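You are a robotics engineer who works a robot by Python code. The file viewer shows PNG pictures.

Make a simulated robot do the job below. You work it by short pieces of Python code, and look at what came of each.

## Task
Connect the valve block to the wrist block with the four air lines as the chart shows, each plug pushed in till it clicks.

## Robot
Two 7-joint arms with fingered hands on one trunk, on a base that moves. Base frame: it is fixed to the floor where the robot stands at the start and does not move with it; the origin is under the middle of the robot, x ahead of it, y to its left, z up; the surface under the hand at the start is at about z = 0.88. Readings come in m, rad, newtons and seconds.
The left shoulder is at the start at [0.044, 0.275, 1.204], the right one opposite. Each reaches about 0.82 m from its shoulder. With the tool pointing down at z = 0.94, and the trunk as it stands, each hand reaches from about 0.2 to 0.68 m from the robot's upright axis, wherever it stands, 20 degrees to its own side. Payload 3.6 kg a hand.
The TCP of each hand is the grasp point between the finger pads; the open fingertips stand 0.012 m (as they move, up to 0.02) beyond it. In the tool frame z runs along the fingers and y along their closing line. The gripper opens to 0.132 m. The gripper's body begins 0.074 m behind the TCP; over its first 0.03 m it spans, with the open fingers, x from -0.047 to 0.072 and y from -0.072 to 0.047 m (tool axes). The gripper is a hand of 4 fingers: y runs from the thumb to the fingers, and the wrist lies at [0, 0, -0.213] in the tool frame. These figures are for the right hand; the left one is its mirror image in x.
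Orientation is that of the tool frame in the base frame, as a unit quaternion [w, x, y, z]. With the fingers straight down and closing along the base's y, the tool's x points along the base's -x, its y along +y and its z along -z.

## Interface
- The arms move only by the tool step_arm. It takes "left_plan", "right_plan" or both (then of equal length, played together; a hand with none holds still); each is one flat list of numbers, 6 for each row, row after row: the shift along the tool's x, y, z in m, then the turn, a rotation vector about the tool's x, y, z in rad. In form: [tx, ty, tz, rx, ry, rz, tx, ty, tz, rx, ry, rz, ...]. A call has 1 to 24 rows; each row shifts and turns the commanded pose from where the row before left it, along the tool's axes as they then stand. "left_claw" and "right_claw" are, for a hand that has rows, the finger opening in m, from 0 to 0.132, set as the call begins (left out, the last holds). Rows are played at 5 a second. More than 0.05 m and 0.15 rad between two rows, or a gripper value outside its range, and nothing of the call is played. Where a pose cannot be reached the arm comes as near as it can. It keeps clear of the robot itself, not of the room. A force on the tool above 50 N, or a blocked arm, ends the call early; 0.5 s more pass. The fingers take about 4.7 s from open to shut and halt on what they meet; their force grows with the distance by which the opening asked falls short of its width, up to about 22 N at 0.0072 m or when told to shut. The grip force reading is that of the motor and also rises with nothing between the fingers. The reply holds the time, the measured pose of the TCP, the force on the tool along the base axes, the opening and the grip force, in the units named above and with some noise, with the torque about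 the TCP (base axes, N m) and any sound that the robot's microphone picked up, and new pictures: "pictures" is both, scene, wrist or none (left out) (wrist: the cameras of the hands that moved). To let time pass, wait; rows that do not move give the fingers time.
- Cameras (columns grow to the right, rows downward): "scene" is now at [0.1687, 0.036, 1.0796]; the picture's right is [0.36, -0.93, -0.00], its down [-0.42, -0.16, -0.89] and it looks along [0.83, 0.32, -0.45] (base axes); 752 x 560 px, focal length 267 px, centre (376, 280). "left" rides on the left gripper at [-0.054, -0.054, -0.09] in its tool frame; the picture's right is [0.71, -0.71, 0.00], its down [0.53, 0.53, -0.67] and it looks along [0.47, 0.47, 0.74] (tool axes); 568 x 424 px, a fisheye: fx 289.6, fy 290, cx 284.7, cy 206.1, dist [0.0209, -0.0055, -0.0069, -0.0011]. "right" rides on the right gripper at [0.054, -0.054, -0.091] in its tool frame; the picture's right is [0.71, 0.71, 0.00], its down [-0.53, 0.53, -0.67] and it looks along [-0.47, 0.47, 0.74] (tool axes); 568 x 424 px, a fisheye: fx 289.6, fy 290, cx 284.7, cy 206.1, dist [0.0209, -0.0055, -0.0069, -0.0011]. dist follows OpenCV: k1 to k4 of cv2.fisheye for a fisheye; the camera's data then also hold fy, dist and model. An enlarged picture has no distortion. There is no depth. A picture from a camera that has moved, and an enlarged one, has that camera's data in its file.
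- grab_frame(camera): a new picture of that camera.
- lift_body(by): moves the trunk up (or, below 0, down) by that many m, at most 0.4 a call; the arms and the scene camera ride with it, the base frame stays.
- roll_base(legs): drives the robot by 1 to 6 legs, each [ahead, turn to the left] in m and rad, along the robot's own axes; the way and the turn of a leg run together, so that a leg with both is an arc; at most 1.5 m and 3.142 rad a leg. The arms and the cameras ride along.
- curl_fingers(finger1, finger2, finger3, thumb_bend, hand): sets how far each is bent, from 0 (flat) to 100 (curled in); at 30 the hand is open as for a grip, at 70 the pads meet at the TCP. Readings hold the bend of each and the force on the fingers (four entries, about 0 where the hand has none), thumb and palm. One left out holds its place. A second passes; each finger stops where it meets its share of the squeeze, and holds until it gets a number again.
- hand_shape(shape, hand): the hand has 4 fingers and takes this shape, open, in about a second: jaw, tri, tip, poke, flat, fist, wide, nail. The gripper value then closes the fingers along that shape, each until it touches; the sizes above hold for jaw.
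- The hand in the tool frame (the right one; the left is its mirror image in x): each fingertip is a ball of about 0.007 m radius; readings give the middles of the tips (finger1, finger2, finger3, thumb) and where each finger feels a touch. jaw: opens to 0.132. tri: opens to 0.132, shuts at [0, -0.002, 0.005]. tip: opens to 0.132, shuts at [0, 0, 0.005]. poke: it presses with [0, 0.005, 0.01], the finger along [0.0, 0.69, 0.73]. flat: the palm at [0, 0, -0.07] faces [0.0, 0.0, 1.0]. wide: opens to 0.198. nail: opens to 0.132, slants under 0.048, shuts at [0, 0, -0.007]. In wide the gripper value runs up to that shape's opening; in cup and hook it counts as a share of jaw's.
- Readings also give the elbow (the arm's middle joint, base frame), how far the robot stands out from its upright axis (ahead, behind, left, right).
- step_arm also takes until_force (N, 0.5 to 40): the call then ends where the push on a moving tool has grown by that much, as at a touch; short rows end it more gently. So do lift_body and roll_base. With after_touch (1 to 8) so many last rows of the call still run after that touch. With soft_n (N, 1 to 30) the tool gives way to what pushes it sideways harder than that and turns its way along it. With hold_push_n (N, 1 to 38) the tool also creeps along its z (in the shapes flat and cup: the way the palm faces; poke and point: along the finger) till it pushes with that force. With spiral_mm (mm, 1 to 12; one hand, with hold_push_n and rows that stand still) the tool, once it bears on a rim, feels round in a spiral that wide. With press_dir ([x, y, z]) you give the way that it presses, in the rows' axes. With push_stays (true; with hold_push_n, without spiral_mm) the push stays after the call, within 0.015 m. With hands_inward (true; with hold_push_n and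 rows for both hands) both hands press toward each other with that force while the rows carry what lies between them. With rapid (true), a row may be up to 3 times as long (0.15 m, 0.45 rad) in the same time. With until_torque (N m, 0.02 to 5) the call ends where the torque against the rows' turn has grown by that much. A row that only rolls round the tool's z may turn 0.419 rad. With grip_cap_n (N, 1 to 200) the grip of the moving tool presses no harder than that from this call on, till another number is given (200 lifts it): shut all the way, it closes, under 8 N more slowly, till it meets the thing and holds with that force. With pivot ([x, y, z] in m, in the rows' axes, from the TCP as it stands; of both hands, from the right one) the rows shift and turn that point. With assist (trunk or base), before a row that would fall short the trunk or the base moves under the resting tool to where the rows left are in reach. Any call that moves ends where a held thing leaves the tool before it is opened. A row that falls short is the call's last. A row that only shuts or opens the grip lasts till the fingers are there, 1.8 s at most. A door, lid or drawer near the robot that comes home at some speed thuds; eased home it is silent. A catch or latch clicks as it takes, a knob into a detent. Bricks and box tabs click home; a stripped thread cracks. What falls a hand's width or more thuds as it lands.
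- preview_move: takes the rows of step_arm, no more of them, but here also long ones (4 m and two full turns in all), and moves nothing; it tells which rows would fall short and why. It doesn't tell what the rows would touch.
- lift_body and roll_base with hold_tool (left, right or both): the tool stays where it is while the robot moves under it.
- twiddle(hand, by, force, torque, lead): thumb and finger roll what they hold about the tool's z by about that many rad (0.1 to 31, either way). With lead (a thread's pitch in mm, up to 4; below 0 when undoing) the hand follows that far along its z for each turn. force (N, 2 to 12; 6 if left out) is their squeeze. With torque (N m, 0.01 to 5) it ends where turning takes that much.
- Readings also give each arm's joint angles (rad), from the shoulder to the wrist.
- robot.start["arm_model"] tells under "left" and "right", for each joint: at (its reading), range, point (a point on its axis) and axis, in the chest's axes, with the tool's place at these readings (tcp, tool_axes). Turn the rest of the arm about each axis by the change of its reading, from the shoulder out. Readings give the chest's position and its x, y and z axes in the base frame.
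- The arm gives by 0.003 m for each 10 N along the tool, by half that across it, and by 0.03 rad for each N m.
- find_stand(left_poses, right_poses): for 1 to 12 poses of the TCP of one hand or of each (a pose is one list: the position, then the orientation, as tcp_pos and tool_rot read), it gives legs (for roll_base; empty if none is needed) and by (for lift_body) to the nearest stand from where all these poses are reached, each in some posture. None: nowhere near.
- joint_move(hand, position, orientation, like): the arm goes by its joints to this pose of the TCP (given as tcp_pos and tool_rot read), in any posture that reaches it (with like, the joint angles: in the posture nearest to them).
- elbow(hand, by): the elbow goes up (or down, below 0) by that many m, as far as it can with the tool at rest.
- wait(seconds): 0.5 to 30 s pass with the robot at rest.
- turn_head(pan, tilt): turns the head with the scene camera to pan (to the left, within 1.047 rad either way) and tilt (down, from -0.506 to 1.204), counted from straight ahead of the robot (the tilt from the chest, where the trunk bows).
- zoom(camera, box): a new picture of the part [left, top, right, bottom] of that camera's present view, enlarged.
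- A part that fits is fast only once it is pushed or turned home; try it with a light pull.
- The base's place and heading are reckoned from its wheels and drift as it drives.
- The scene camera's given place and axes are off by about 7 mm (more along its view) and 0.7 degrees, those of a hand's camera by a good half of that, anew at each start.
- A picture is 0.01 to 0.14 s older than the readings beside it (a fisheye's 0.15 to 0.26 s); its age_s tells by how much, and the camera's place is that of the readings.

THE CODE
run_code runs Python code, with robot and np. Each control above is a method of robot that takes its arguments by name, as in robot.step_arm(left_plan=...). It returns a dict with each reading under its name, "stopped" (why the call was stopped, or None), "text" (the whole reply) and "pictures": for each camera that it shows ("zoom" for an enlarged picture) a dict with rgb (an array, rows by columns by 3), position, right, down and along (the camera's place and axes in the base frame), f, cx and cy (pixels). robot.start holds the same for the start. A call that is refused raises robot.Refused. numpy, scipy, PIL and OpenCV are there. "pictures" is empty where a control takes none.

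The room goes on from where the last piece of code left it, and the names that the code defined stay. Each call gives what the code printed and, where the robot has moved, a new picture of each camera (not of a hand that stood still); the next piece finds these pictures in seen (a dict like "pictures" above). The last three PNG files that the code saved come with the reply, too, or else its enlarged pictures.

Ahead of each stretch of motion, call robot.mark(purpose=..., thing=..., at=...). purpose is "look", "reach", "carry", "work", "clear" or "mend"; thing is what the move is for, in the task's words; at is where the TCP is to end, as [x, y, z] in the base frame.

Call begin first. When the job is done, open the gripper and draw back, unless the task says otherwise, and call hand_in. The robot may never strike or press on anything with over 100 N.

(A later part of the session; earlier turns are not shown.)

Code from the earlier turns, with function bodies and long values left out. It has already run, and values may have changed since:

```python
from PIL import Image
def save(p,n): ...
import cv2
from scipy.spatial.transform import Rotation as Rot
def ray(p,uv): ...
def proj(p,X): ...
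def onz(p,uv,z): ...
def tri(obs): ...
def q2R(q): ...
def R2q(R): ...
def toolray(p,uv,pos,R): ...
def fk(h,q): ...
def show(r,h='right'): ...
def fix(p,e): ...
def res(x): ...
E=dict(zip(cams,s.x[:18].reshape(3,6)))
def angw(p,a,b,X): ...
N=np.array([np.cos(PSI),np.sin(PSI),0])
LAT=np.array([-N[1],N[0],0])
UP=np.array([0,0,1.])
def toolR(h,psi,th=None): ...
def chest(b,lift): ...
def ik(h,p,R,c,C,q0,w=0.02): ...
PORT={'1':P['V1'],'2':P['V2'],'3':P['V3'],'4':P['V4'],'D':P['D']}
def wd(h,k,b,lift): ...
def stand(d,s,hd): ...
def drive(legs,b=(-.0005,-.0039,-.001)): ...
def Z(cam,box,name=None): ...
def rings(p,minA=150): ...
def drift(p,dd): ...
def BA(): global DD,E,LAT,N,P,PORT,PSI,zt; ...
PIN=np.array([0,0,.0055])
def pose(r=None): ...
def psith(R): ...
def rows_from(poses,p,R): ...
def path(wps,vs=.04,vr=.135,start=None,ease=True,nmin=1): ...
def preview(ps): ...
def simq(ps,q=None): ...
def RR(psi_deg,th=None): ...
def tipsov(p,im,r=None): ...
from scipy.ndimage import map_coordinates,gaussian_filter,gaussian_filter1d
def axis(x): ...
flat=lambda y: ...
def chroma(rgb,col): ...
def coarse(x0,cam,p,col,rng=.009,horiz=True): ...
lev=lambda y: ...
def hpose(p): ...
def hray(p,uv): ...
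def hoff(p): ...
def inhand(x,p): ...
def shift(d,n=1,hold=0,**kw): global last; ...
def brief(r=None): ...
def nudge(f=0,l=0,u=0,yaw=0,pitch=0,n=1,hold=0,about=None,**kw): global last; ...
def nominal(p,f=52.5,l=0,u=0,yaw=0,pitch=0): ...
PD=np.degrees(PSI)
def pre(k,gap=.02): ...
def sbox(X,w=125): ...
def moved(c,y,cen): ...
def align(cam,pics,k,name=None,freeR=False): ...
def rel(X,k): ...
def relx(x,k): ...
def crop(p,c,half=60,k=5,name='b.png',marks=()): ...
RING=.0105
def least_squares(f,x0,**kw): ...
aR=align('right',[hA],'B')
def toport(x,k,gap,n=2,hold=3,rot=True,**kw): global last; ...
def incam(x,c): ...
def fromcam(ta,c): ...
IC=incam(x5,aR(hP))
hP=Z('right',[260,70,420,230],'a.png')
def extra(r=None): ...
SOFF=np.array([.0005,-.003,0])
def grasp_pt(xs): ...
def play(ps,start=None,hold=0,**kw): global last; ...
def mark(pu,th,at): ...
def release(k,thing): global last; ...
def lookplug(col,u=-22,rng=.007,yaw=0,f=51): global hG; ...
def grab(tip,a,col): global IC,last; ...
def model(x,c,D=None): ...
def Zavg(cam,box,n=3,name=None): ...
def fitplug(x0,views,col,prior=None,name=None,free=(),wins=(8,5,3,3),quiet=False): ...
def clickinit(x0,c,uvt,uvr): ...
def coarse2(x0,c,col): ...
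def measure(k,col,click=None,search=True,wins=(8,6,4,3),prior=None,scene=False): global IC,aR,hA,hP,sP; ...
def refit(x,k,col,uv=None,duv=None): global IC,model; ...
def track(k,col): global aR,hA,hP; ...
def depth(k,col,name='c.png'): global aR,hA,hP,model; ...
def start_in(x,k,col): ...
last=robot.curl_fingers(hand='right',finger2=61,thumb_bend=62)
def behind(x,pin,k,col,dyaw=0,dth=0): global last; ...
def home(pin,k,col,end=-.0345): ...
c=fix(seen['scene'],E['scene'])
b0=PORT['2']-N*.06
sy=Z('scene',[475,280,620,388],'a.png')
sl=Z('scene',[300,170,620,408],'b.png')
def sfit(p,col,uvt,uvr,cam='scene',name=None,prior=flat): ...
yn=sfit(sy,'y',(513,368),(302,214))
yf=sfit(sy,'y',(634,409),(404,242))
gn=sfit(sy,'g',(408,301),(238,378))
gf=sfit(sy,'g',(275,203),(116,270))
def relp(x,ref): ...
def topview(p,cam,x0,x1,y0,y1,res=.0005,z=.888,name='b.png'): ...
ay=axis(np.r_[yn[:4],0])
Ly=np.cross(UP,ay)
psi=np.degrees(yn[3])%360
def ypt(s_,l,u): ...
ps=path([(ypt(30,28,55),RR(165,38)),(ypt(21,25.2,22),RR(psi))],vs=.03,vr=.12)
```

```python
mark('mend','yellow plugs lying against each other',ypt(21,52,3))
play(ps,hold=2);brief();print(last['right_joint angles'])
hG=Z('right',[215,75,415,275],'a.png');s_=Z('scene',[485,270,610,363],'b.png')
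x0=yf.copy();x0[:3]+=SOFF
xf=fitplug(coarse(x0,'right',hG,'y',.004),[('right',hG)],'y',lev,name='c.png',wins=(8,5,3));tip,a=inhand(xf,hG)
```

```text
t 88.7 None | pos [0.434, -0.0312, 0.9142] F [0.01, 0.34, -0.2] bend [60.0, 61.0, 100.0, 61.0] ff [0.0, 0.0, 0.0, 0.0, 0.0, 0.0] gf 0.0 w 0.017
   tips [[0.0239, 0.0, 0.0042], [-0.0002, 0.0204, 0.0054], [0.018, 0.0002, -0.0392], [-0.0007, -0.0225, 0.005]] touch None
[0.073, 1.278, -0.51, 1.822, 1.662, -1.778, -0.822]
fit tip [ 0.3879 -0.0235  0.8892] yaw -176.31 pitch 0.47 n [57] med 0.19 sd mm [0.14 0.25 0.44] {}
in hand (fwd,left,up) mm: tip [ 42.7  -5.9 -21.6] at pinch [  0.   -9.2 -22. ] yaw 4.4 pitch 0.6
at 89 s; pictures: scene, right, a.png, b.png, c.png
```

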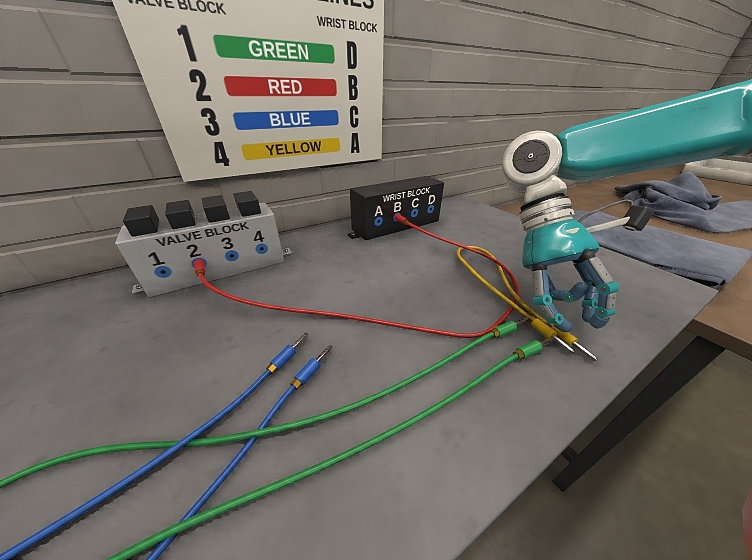

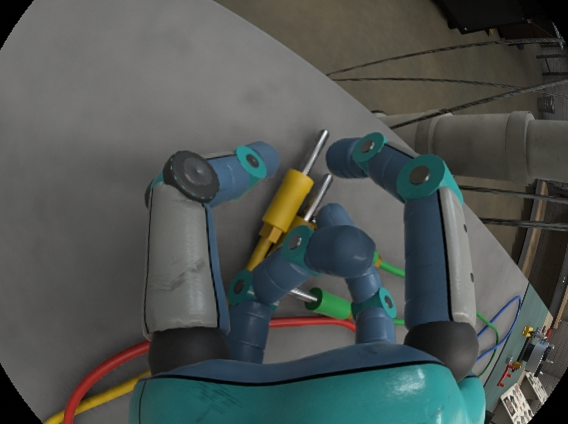

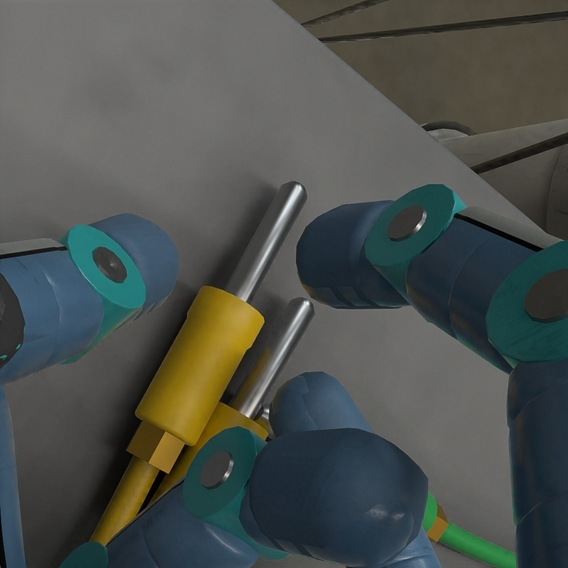

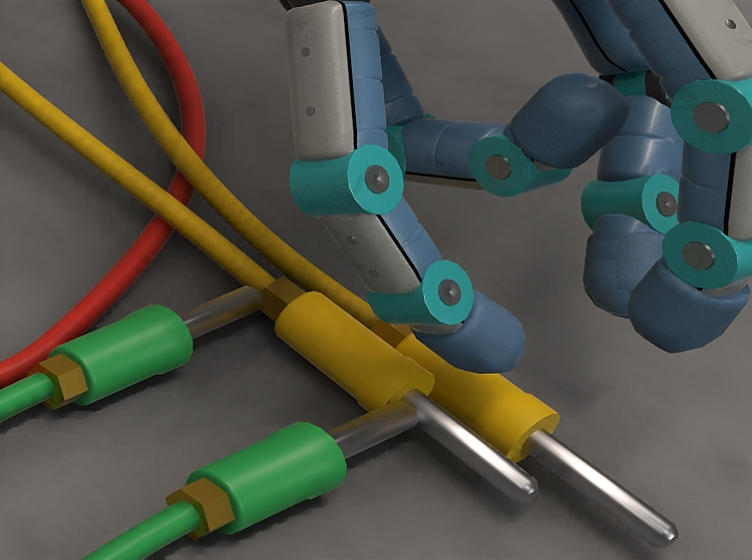

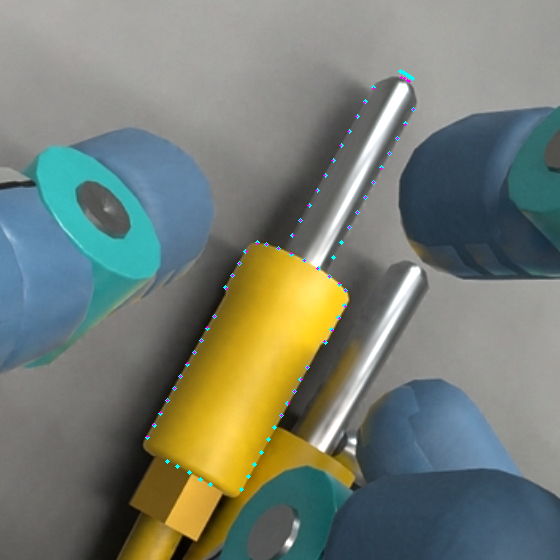

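```python
p,R=pose()
def rp(f,l,u):return (p+(ay*f+Ly*l+UP*u)*1e-3,R)
play([rp(0,0,-6),rp(0,0,-12),rp(0,3,-14),rp(0,7,-17),rp(-2,12,-19),rp(-4,17,-19),rp(-6,22,-19),rp(-8,27,-19)],until_force=8);brief()
if not last['stopped']:
    mark('reach','inner yellow plug',ypt(45,0,0))
    play([rp(-8,22,-12),rp(-10,12,0),rp(-18,-10,2),rp(-24,-25.2,0)],hold=2)
hG=Z('right',[215,75,415,275],'a.png');s_=Z('scene',[485,270,610,363],'b.png')
```

```text
t 90.9 None | pos [0.4414, -0.0577, 0.895] F [-0.3, 0.0, -0.9] bend [60.0, 61.0, 100.0, 61.0] ff [0.0, 0.0, 0.0, 0.0, 0.1, 0.0] gf 0.0 w 0.017
   tips [[0.0239, 0.0, 0.0042], [-0.0002, 0.0204, 0.0054], [0.018, 0.0002, -0.0392], [-0.0007, -0.0225, 0.005]] touch None
at 92 s; pictures: scene, right, a.png, b.png
```

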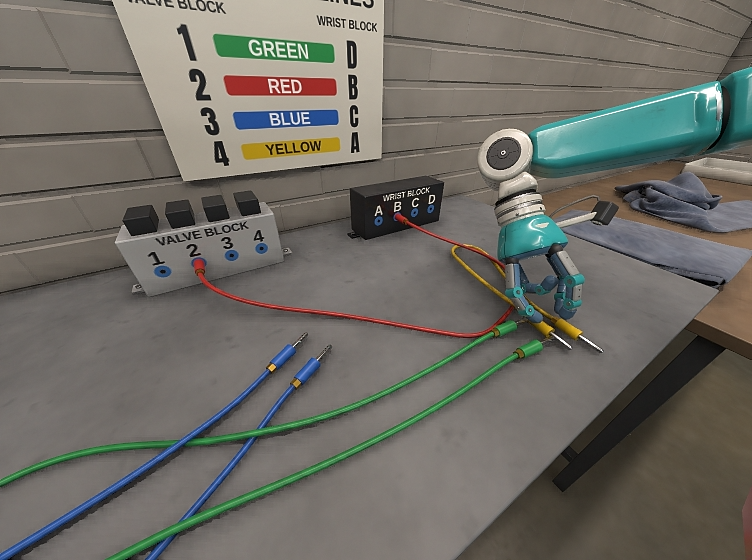

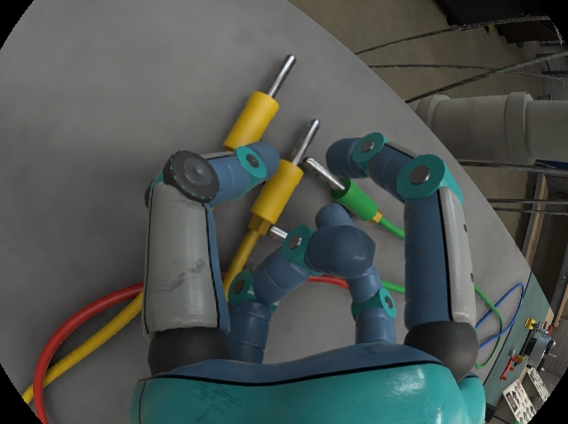

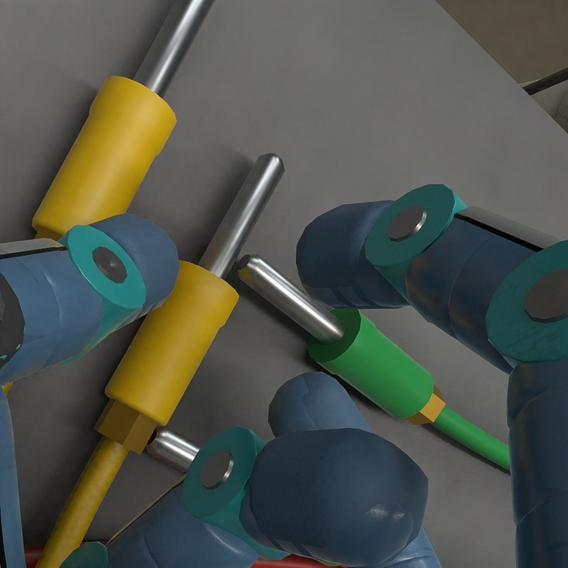

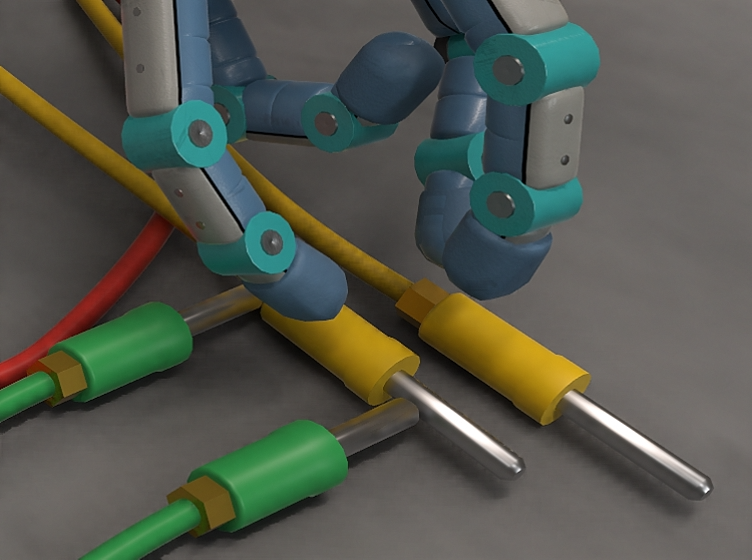

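```python
xf=sfit(hG,'y',(207,-20),(72,228),'right',prior=lev);inhand(xf,hG)
x=sfit(hG,'y',(274,157),(137,405),'right',name='c.png',prior=lev);tip,a=inhand(x,hG)
print(np.array(relp(xf,x)).tolist())
```

```text
fit tip [ 0.3937 -0.0407  0.8898] yaw -174.54 pitch 0.58 n [50] med 0.03 sd mm [0.17 0.12 0.37] {}
in hand (fwd,left,up) mm: tip [ 60.4  34.6 -21.1] at pinch [  0.   27.9 -21.7] yaw 6.3 pitch 0.6
fit tip [ 0.4117 -0.0086  0.8897] yaw -176.61 pitch 0.53 n [56] med 0.14 sd mm [0.13 0.2  0.38] {}
in hand (fwd,left,up) mm: tip [ 42.9   2.2 -21.2] at pinch [  0.   -0.9 -21.7] yaw 4.2 pitch 0.6
[[-19.8, 30.9], [10.1, 29.9], [40.1, 28.8], [48.1, 28.5]]
at 92 s; pictures: c.png
```

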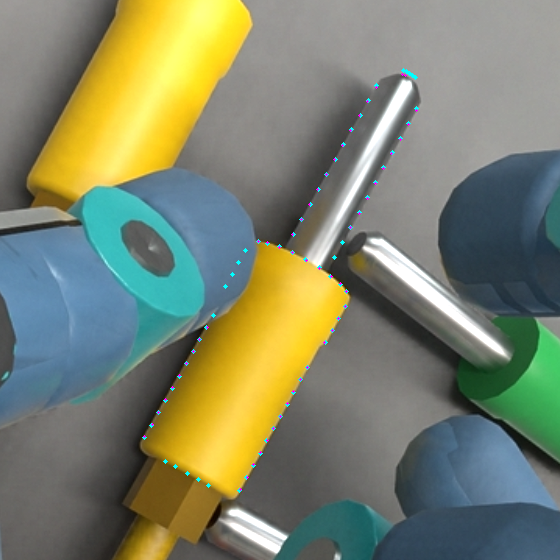

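```python
def grab(tip,a,col,s=.0515,thumb=68):
    global last,IC
    at=tip-a*s;yaw=np.degrees(np.arctan2(a[1],a[0]))
    p,R=pose();ps_,th_=psith(R);A=np.array([np.cos(ps_),np.sin(ps_),0]);L=np.cross(UP,A);c=p+R@PIN;ps=[]
    for h_,v_ in[(.7,.2),(1,.5),(1,.8),(1,1)]:
        Q=Rot.from_rotvec(UP*np.radians(yaw)*h_).as_matrix();ps.append((c+(A*at[0]+L*at[1])*h_+UP*(at[2]+.0015)*v_+Q@(p-c),Q@R))
    play(ps,hold=1)
    print('down F',last['right_force'],last['right_finger forces'])
    if last['right_force'][2]>3:print('touching, not closed');return
    last=robot.curl_fingers(hand='right',finger2=74,thumb_bend=thumb)
    last=robot.wait(seconds=.7);brief()
    h=Z('right',[260,70,420,230],'a.png');c=fix(h,E['right'])
    x=fitplug(coarse2(nominal(h,s*1e3,-1,-1),c,col),[('right',h)],col,lev,name='c.png',wins=(10,6,4,3));inhand(x,h);IC=incam(x,c)
last=robot.curl_fingers(hand='right',finger2=64,thumb_bend=65);brief()
grab(tip,a,'y',s=.0475)
```

```text
t 93.1 None | pos [0.4569, -0.0083, 0.9149] F [0.07, -0.19, -0.15] bend [60.0, 64.0, 100.0, 65.0] ff [0.0, 0.0, 0.1, 0.0, 0.0, 0.0] gf 0.1 w 0.0127
   tips [[0.0239, 0.0, 0.0042], [-0.0001, 0.0167, 0.0053], [0.018, 0.0002, -0.0392], [0.0001, -0.0151, 0.0055]] touch None
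down F [0.1, -0.8, -0.7] [0.0, 0.3, 0.1, 0.0, 0.0, 0.0]
t 96.2 None | pos [0.4636, -0.0056, 0.8948] F [-0.21, -0.45, 1.05] bend [60.0, 66.0, 100.0, 68.0] ff [0.0, 6.4, 0.1, 0.1, 6.2, 0.0] gf 6.2 w 0.0102
   tips [[0.0239, 0.0, 0.0042], [-0.0003, 0.0134, 0.0073], [0.018, 0.0002, -0.0392], [0.0003, -0.0084, 0.0043]] touch [None, [-0.0012, 0.0089, 0.0067], None, [-0.0009, -0.005, 0.0062]]
fit tip [ 0.4113 -0.0099  0.8888] yaw -173.45 pitch 0.46 n [45] med 0.22 sd mm [0.17 0.14 0.29] {}
in hand (fwd,left,up) mm: tip [49.5  1.6 -1.5] at pinch [ 0.  -1.  -1.8] yaw 3.0 pitch 0.3
at 96 s; pictures: scene, right, a.png, c.png
```

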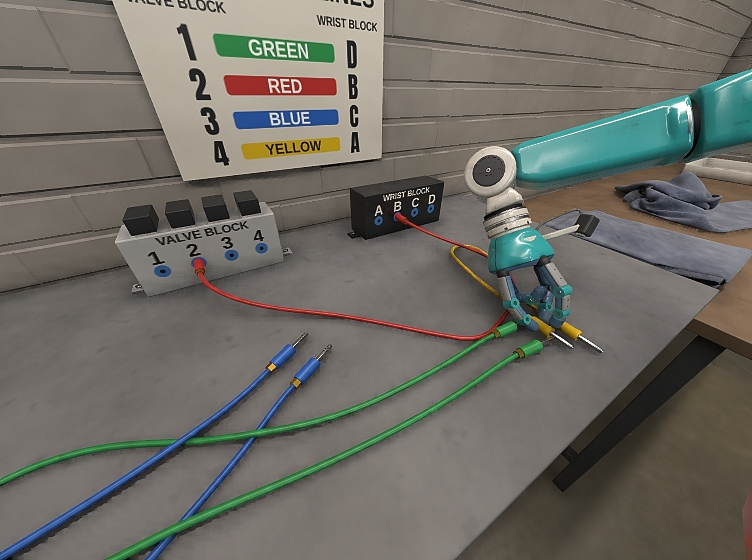

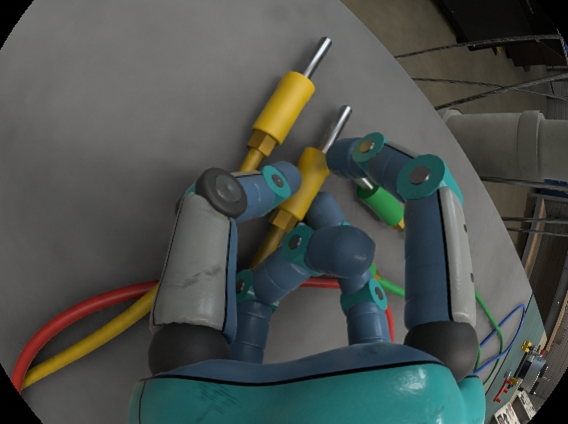

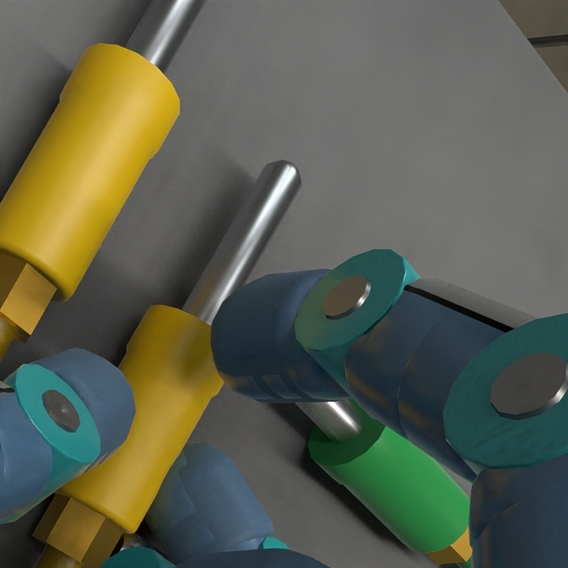

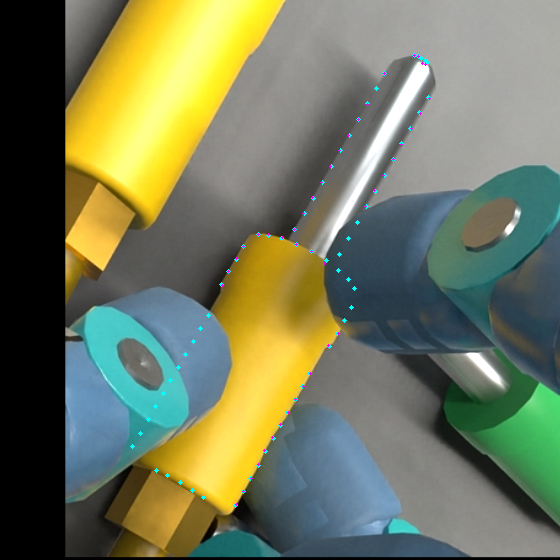

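```python
p,R=pose();g=p+R@PIN
mark('carry','yellow plug',pre('A',.012))
ps=path([(g+UP*.04+[.008,.004,0],RR(180,41)),([.53,.085,.945],RR(135,38)),([.62,.14,.945],RR(90,35)),([.69,.125,.94],RR(45,35)),(pre('A',.012)+LAT*.002,RR(PD-3,40))],vs=.03,vr=.13)
print(len(ps),preview(ps).split('\n')[0]);simq(ps)
k=13
play(ps[:k]);brief()
```

```text
26 every row is in reach
0 [ 0.33  1.26 -0.77  1.72  1.69 -1.74 -0.84] e 0.000 0.000 m 0.27 [ 0.41 -0.17  1.18]
3 [ 0.39  1.34 -0.75  1.73  1.89 -1.62 -0.6 ] e 0.000 0.000 m 0.39 [ 0.41 -0.18  1.21]
6 [ 0.36  1.33 -0.7   1.73  1.97 -1.43 -0.3 ] e 0.000 0.000 m 0.58 [ 0.41 -0.18  1.21]
9 [ 0.36  1.32 -0.67  1.75  1.95 -1.2   0.04] e 0.000 0.000 m 0.76 [ 0.41 -0.18  1.2 ]
12 [ 0.39  1.3  -0.68  1.78  1.84 -0.98  0.45] e 0.000 0.000 m 0.73 [ 0.42 -0.18  1.2 ]
15 [ 0.39  1.31 -0.71  1.82  1.62 -0.79  0.93] e 0.000 0.000 m 0.69 [ 0.42 -0.18  1.21]
18 [ 0.37  1.29 -0.69  1.86  1.26 -0.74  1.53] e 0.000 0.000 m 0.65 [ 0.41 -0.18  1.2 ]
21 [ 0.32  1.17 -0.59  1.87  0.85 -0.86  2.06] e 0.000 0.000 m 0.65 [ 0.41 -0.16  1.16]
24 [ 0.29  1.01 -0.52  1.81  0.51 -1.03  2.44] e 0.000 0.000 m 0.56 [ 0.41 -0.14  1.12]
25 [ 0.29  0.99 -0.51  1.79  0.46 -1.06  2.5 ] e 0.000 0.000 m 0.50 [ 0.41 -0.13  1.12]
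t 99.4 None | pos [0.6012, 0.1348, 0.9503] F [-0.4, -0.5, -0.7] bend [60.0, 65.0, 100.0, 68.0] ff [0.0, 5.7, 0.0, 0.0, 5.6, 0.1] gf 4.9 w 0.01
   tips [[0.0239, 0.0, 0.0042], [-0.0003, 0.0134, 0.0073], [0.018, 0.0002, -0.0392], [-0.0009, -0.008, 0.0039]] touch [None, [-0.0005, 0.0087, 0.0067], None, [-0.0006, -0.0039, 0.0066]]
at 99 s; pictures: scene, right
```

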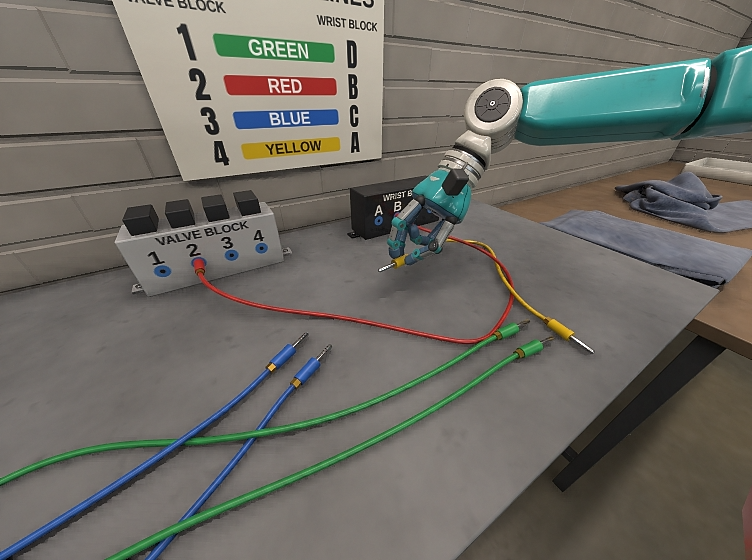

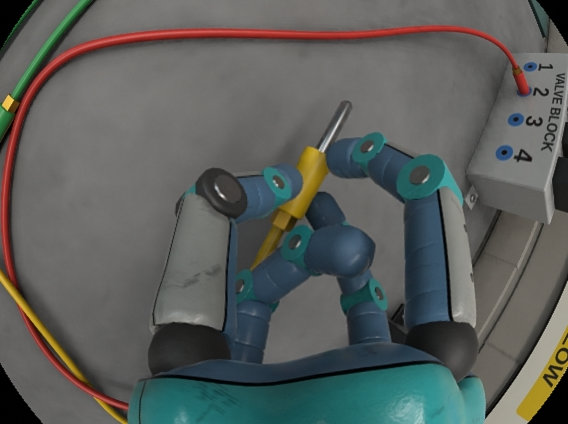

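```python
play(ps[k:],hold=3);brief();print(last['right_joint angles'])
def tipcrop(x):crop(hP,proj(aR(hP),x[:3])[0],50,6,marks=proj(aR(hP),model(x,aR(hP))[0]))
x=measure('A','y');tipcrop(x)
```

```text
t 102.8 None | pos [0.7439, 0.0893, 0.9238] F [0.1, -0.3, 0.25] bend [60.0, 65.0, 100.0, 68.0] ff [0.1, 5.8, 0.0, 0.1, 5.6, 0.1] gf 5.9 w 0.0099
   tips [[0.0239, 0.0, 0.0042], [-0.0003, 0.0134, 0.0073], [0.018, 0.0002, -0.0392], [-0.0009, -0.008, 0.0039]] touch [None, [-0.0007, 0.0092, 0.0063], None, [-0.0012, -0.0045, 0.0059]]
[0.257, 0.913, -0.415, 1.787, 0.435, -1.098, 2.409]
align right [ 3.72 -1.75  0.07] [ 0.11 -0.17 -0.17] R 10.51 n [59] med 0.01
fit tip [0.7994 0.1014 0.9187] yaw 14.15 pitch 1.59 n [48] med 0.19 sd mm [0.19 0.11 0.28] {}
  rel port (fwd,left,up) mm [-9.81  3.92 -2.91] yaw 4.3 pitch 1.6
in hand (fwd,left,up) mm: tip [48.9  5.7  1.1] at pinch [ 0.  -0.9 -1.8] yaw 7.7 pitch 3.4
at 103 s; pictures: scene, right, a.png, c.png, b.png
```

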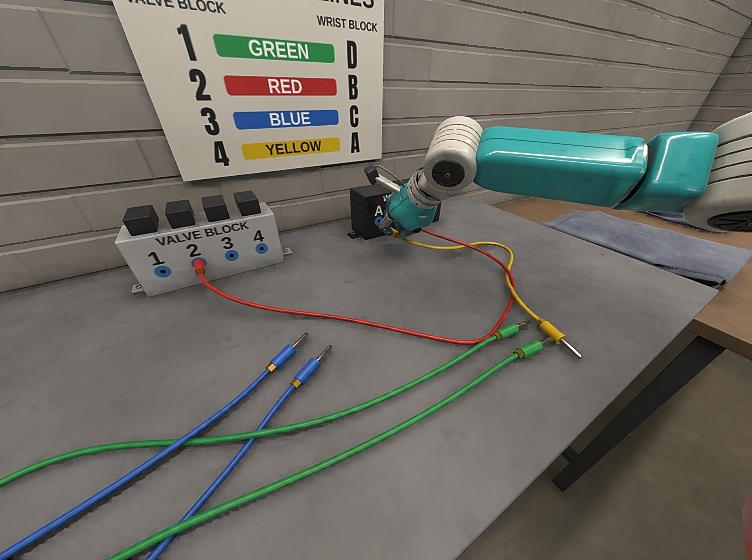

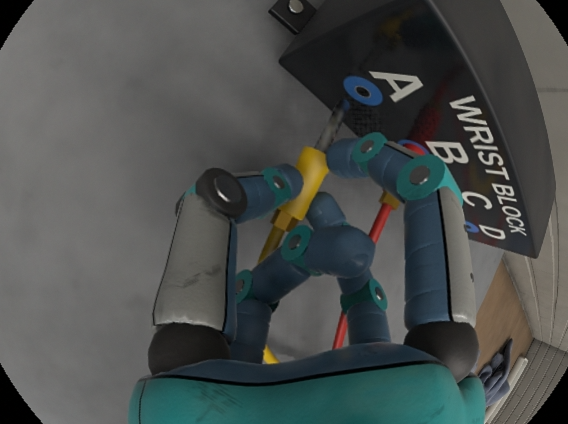

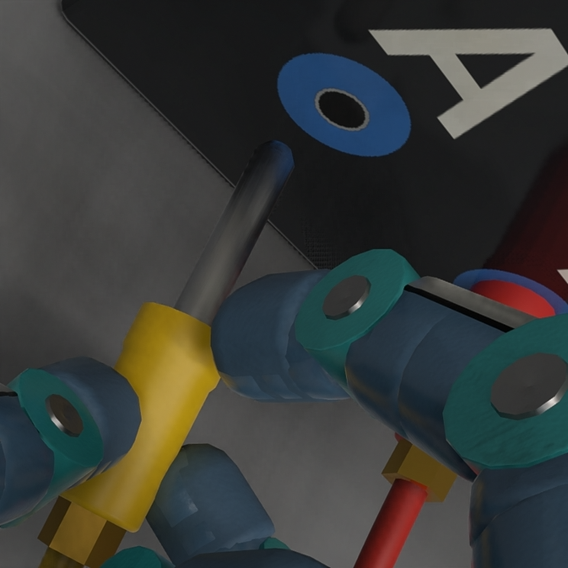

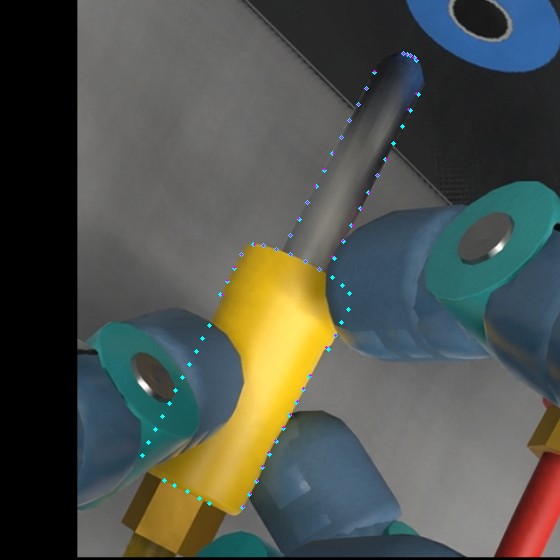

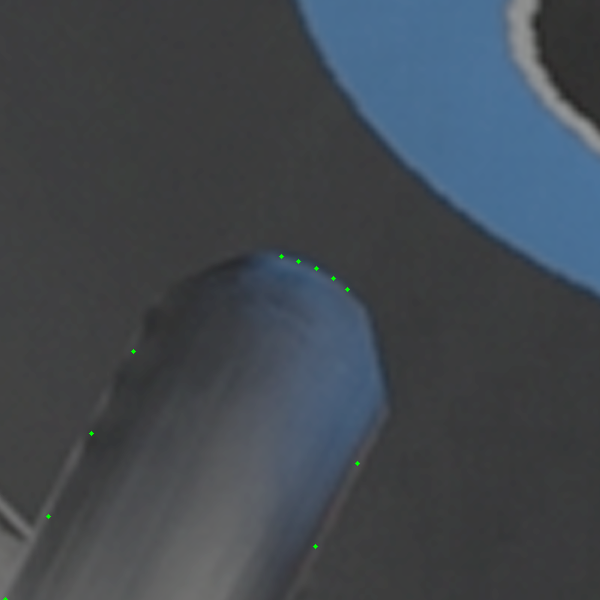

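```python
mark('work','yellow plug into wrist block port A',PORT['A']-N*.04)
toport(x,'A',.003,n=3);brief();x=track('A','y')
```

```text
t 104.1 None | pos [0.7511, 0.0905, 0.9285] F [-0.01, 0.54, -0.23] bend [60.0, 65.0, 100.0, 68.0] ff [0.0, 5.7, 0.1, 0.0, 5.5, 0.0] gf 5.4 w 0.0099
   tips [[0.0239, 0.0, 0.0042], [-0.0003, 0.0134, 0.0073], [0.018, 0.0002, -0.0392], [-0.0009, -0.008, 0.0039]] touch [None, [-0.001, 0.0092, 0.007], None, [-0.0003, -0.0035, 0.0055]]
align right [ 3.28 -0.53 -1.73] [ 0.08 -0.1  -0.08] R 10.50 n [48] med 0.03
fit tip [0.8057 0.0999 0.9209] yaw 10.76 pitch -0.55 n [42] med 0.28 sd mm [0.18 0.11 0.28] {}
  rel port (fwd,left,up) mm [-3.92  1.4  -0.74] yaw 0.9 pitch -0.6
in hand (fwd,left,up) mm: tip [48.6  6.5  1. ] at pinch [ 0.  -0.8 -1.5] yaw 8.6 pitch 2.9
at 104 s; pictures: scene, right, a.png, c.png, b.png
```

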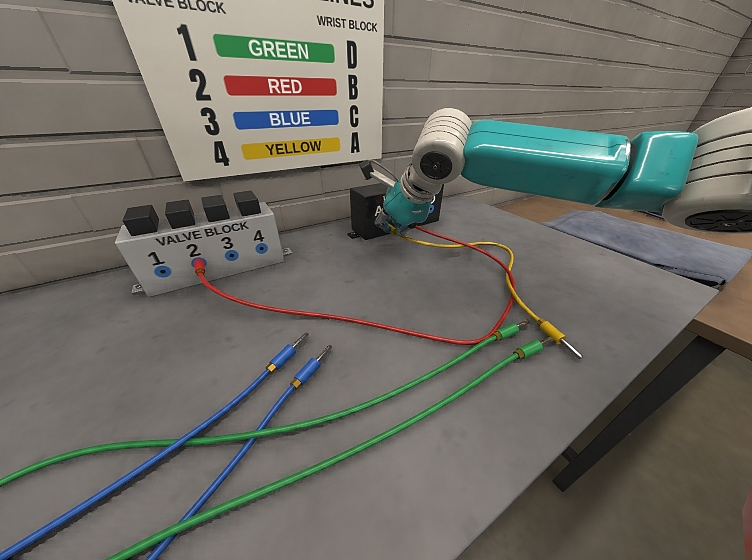

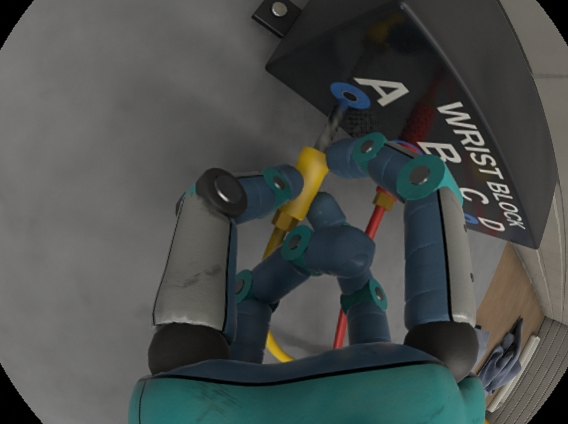

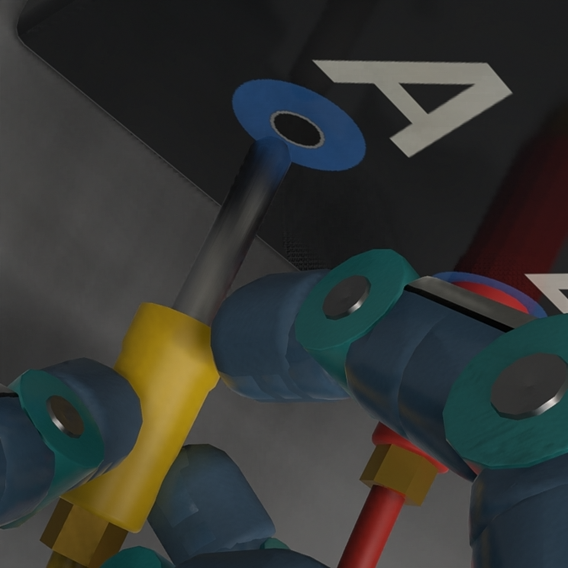

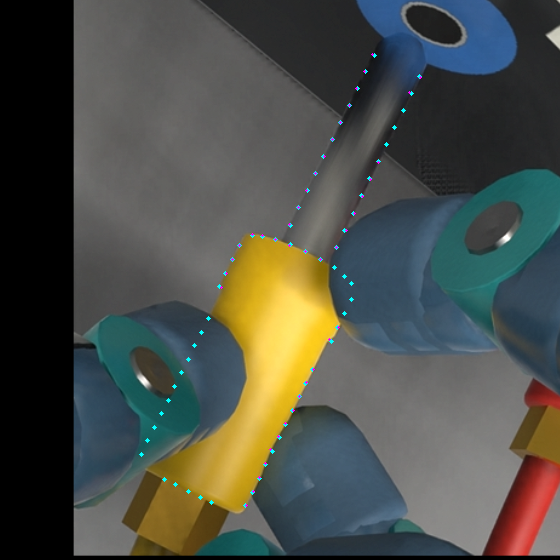

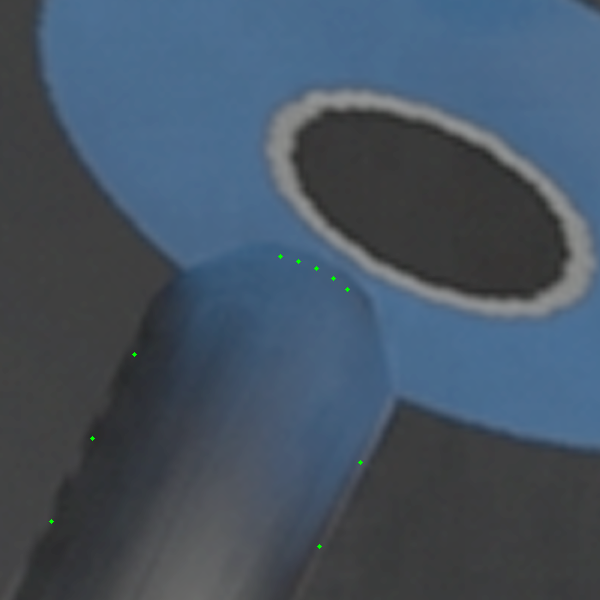

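```python
x=refit(x,'A','y',duv=np.array([.9,-1.8]))
def start_in(x,k,col,to=.0165):
    d=PORT[k]+N*to-x[:3];lat=d-N*(d@N);p,R=pose();L=d@N;gap=L-to
    ps=[(p+lat+N*s_,R) for s_ in np.r_[max(gap-.002,0),gap,gap+.002,np.linspace(gap+.002,L,5)[1:]]]
    play(ps,until_force=6);brief();print('went',(pose()[0]-p)@N)
    return depth(k,col)
x,pin=start_in(x,'A','y')
```

```text
fit tip [0.8057 0.1001 0.9212] yaw 11.30 pitch 0.27 n [42] med 0.17 sd mm [0.18 0.11 0.27] {}
  rel port (fwd,left,up) mm [-3.8   1.63 -0.4 ] yaw 1.5 pitch 0.3
in hand (fwd,left,up) mm: tip [48.7  6.8  1.3] at pinch [ 0.  -1.  -1.9] yaw 9.1 pitch 3.7
t 106.0 None | pos [0.7717, 0.0915, 0.9299] F [0.1, -1.6, 2.2] bend [60.0, 70.0, 100.0, 68.0] ff [0.1, 2.3, 0.0, 0.0, 1.3, 0.0] gf 1.9 w 0.0104
   tips [[0.0239, 0.0, 0.0042], [0.0007, 0.0073, 0.004], [0.018, 0.0002, -0.0392], [-0.0003, -0.009, 0.0045]] touch [None, [-0.0034, 0.0051, 0.0087], None, [-0.0025, -0.0049, 0.0076]]
went 0.02046785425631408
align right [ 0.94  0.85 -1.6 ] [ 0.01 -0.04  0.06] R 10.50 n [21] med 0.10
fit tip [0.8193 0.1006 0.9219] yaw 9.71 pitch 1.61 n [22] med 0.25 sd mm [0.09 0.11 0.12] {}
  rel port (fwd,left,up) mm [ 9.67 -0.19  0.32] yaw -0.1 pitch 1.6
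  pinch rel port [-34.02  -0.62   3.3 ] psi,th [-7.4 38.6]
at 106 s; pictures: scene, right, b.png, a.png, c.png
```

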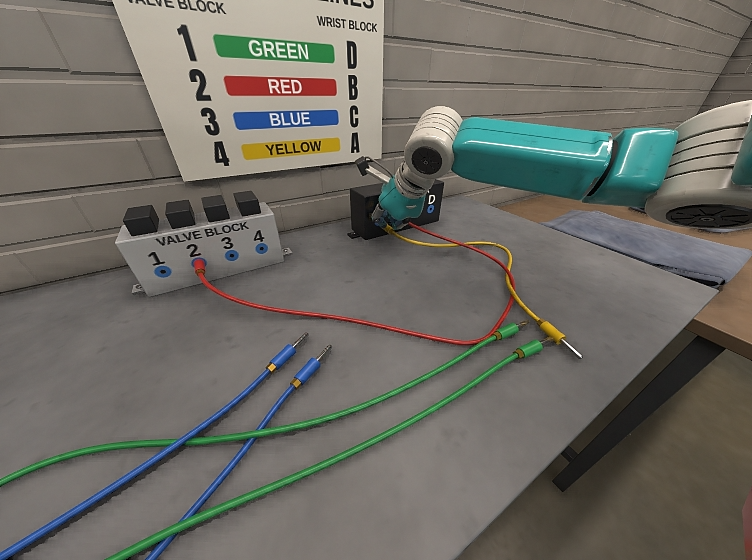

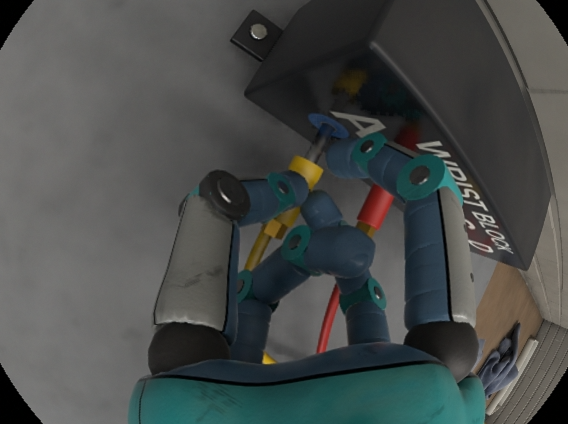

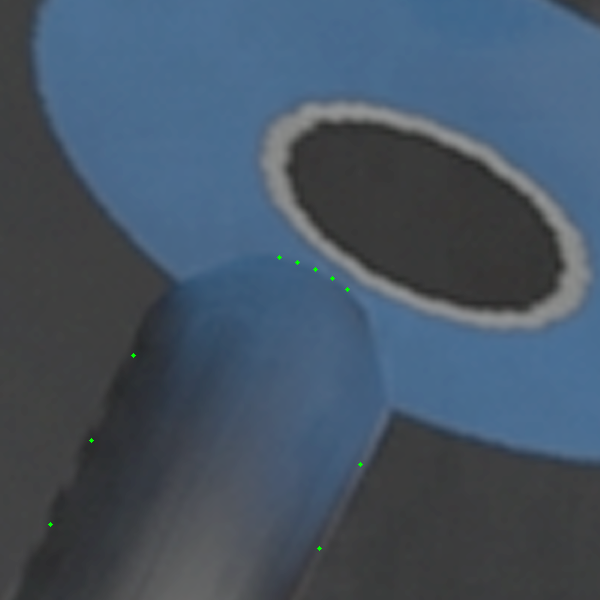

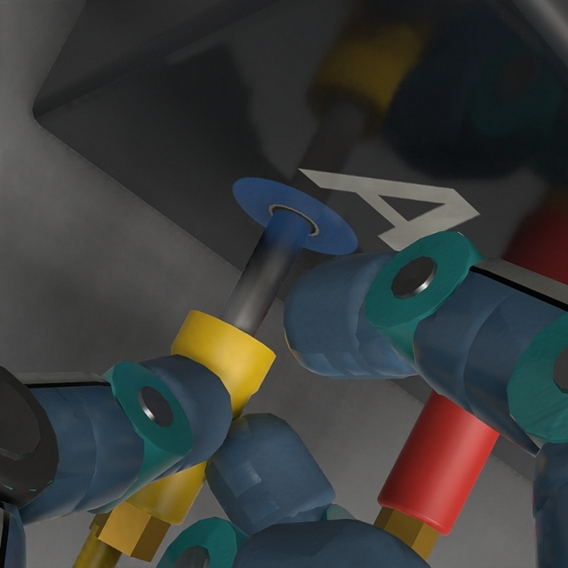

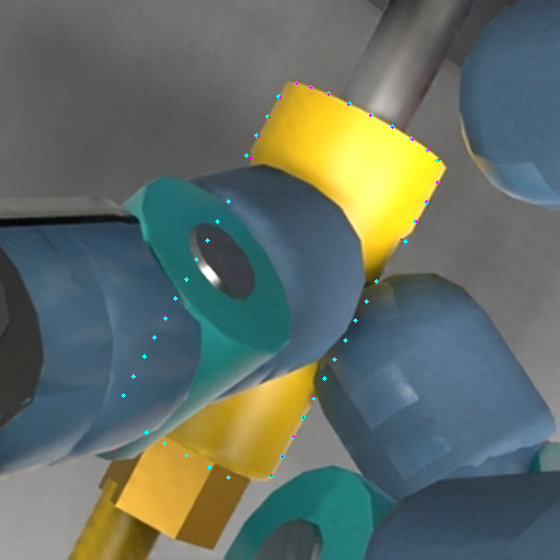

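```python
last=robot.curl_fingers(hand='right',finger2=62,thumb_bend=62);brief()
x,pin=depth('A','y')
if (x[:3]-PORT['A'])@N>.007: x,pin=behind(x,pin,'A','y',dyaw=6,dth=6)
```

```text
t 107.3 None | pos [0.7708, 0.0925, 0.9286] F [0.1, -1.05, 0.6] bend [60.0, 62.0, 100.0, 63.0] ff [0.1, 0.0, 0.1, 0.0, 0.0, 0.0] gf 0.0 w 0.0157
   tips [[0.0239, 0.0, 0.0042], [-0.0004, 0.0193, 0.005], [0.018, 0.0002, -0.0392], [0.0001, -0.021, 0.0058]] touch None
align right [-7.85 -3.31 -2.43] [ 0.03 -0.01 -0.11] R 10.50 n [8] med 0.81
fit tip [0.8087 0.0986 0.9217] yaw 11.52 pitch 2.00 n [39] med 0.53 sd mm [0.08 0.08 0.09] {}
  rel port (fwd,left,up) mm [-1.19 -0.41  0.06] yaw 1.7 pitch 2.0
  pinch rel port [-43.93  -3.21   0.15] psi,th [-7.6 38.5]
at 107 s; pictures: scene, right, a.png, c.png
```

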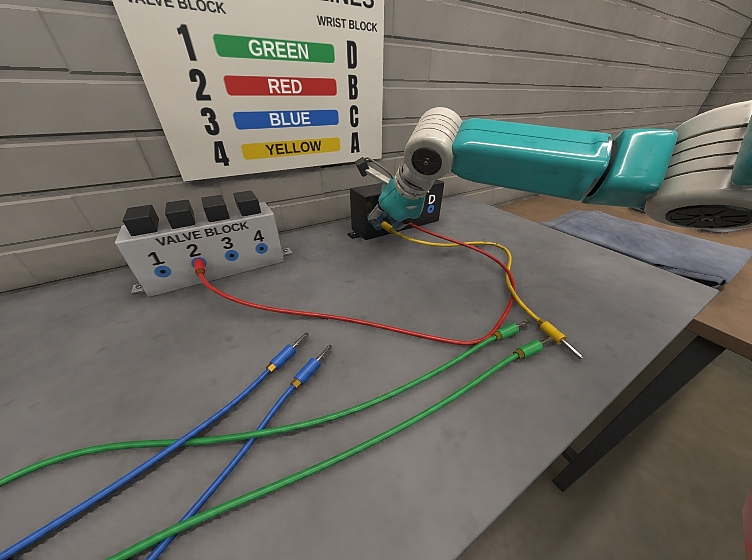

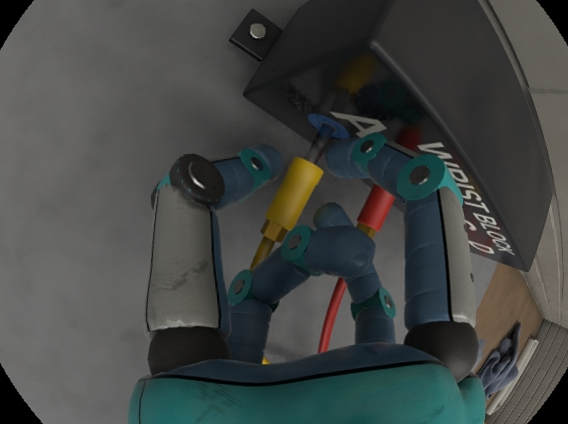

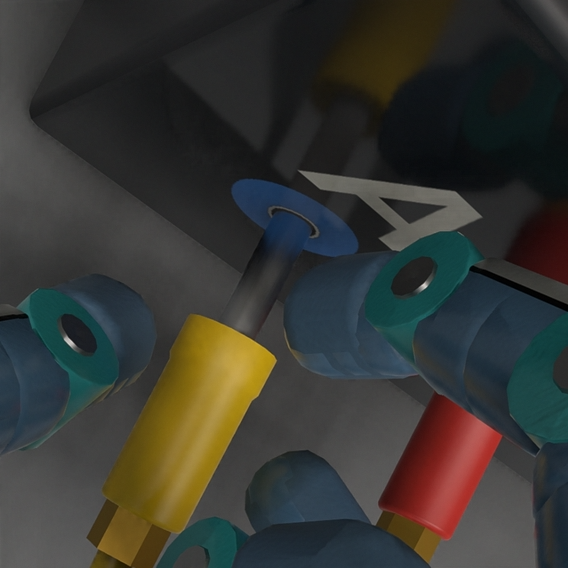

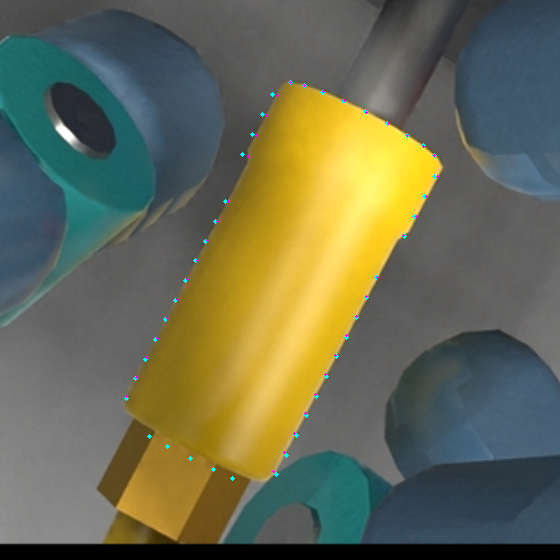

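```python
def align(cam,pics,k,name=None,freeR=False):
    keys='1234' if k in'1234' else 'ABCD';cs=[fix(p,E[cam]) for p in pics];cen=PORT[k];y=np.zeros(7);y0=np.array([.002,0,-.0003]) if cam=='right' else np.zeros(3)
    an=np.linspace(0,2*np.pi,64,endpoint=False);e=np.cos(an)[:,None]*LAT+np.sin(an)[:,None]*UP
    Cn=np.repeat([PORT[j] for j in keys],64,0);En=np.tile(e,(4,1));Tn=np.cross(N,En);own=np.repeat([keys.index(j)<=keys.index(k) for j in keys],64)
    chs=[]
    for c in cs:
        f=gaussian_filter(c['rgb'].astype(np.float32),(.7,.7,0));chs.append((f[...,2]-f[...,0],f.sum(2)/3+15))
    c=cs[0];M=gaussian_filter(np.clip((chs[0][0]/chs[0][1]-.15)/.4,0,1),1.5);best=(-1e9,0);C1,E1=Cn[own],En[own]
    for a in np.arange(-.0042,.0043,.0006):
        for b in np.arange(-.0042,.0043,.0006):
            d=y0+a*c['right']+b*c['down'];sc=map_coordinates(M,proj(c,C1+E1*.009-d).T[::-1],order=1).sum()-map_coordinates(M,proj(c,C1+E1*.012-d).T[::-1],order=1).sum()
            if sc>best[0]:best=(sc,d)
    y[:3]=best[1]
    for W in(7,4,3):
        obs=[]
        for c,(ch,S) in zip(cs,chs):
            q=moved(c,y,cen);pts=Cn+En*(RING+y[6]);uv=proj(q,pts);t=proj(q,pts+Tn*1e-4)-uv;t/=np.linalg.norm(t,axis=1)[:,None];n=np.stack([t[:,1],-t[:,0]],1);n*=np.sign(((uv-proj(q,Cn))*n).sum(1))[:,None]
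            ts=np.arange(-W-5,W+5.01,.25);idx=[];qq=[]
            for i in range(len(pts)):
                L=uv[i]+ts[:,None]*n[i]
                if L.min()<0 or L[:,0].max()>ch.shape[1]-1 or L[:,1].max()>ch.shape[0]-1:continue
                pr=map_coordinates(ch,L.T[::-1],order=1);ss=map_coordinates(S,L.T[::-1],order=1);g=-gaussian_filter1d(pr,3,order=1);j=20+np.argmax(g[20:-20])
                if pr[j-12]/ss[j-12]<.5 or abs(pr[j+12])>.25*pr[j-12] or j in(20,len(ts)-21):continue
                idx.append(i);qq.append(L[j])
            obs.append((c,np.array(idx,int),np.array(qq).reshape(-1,2),n[idx]))
        def res(y):
            o=[]
            for c,idx,qq,n in obs:
                if len(idx):o+=list(((proj(moved(c,y,cen),Cn[idx]+En[idx]*(RING+y[6]))-qq)*n).sum(1))
            o=np.array(o);fs=max(.5,W/6)
            return np.r_[np.sign(o)*fs*np.sqrt(np.log1p((o/fs)**2)),(y[:3]-y0)/.003,(y[3:6]-np.radians([.1,-.1,-.18])*(cam=='right'))/.004,y[6]/(.001 if freeR else .00001)]
        s=least_squares(res,y,x_scale=.001);y=s.x
    print('align',cam,(y[:3]*1e3).round(2),np.degrees(y[3:6]).round(2),'n',[len(o[1]) for o in obs],'med %.2f'%np.median(np.abs(s.fun)))
    return lambda p:moved(fix(p,E[cam]),y,cen)
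x,pin=depth('A','y')
if (x[:3]-PORT['A'])@N>.007: x,pin=behind(x,pin,'A','y',dyaw=6,dth=6)
```

```text
align right [ 2.46  0.46 -0.76] [ 0.1  -0.11 -0.13] n [51] med 0.00
fit tip [0.8195 0.1008 0.9219] yaw 10.35 pitch 1.78 n [39] med 0.23 sd mm [0.06 0.09 0.11] {}
  rel port (fwd,left,up) mm [ 9.88 -0.07  0.3 ] yaw 0.5 pitch 1.8
  pinch rel port [-33.14  -1.24   1.75] psi,th [-7.6 38.6]
t 109.5 None | pos [0.7367, 0.0855, 0.924] F [-0.5, -0.48, -0.27] bend [60.0, 68.0, 100.0, 70.0] ff [0.0, 0.0, 0.1, 0.1, 0.0, 0.0] gf 0.0 w 0.0099
   tips [[0.0239, 0.0, 0.0042], [0.0002, 0.0089, 0.0062], [0.018, 0.0002, -0.0392], [0.0002, -0.0083, 0.0058]] touch None
align right [ 2.77 -0.17  0.04] [ 0.07 -0.15 -0.14] n [108] med 0.04
fit tip [0.8192 0.1008 0.9218] yaw 9.70 pitch 1.11 n [31] med 0.20 sd mm [0.16 0.09 0.13] {}
  rel port (fwd,left,up) mm [ 9.62 -0.06  0.16] yaw -0.1 pitch 1.1
  pinch rel port [-67.05  -1.4   -1.44] psi,th [-1.7 44. ]
at 110 s; pictures: scene, right, a.png, c.png
```

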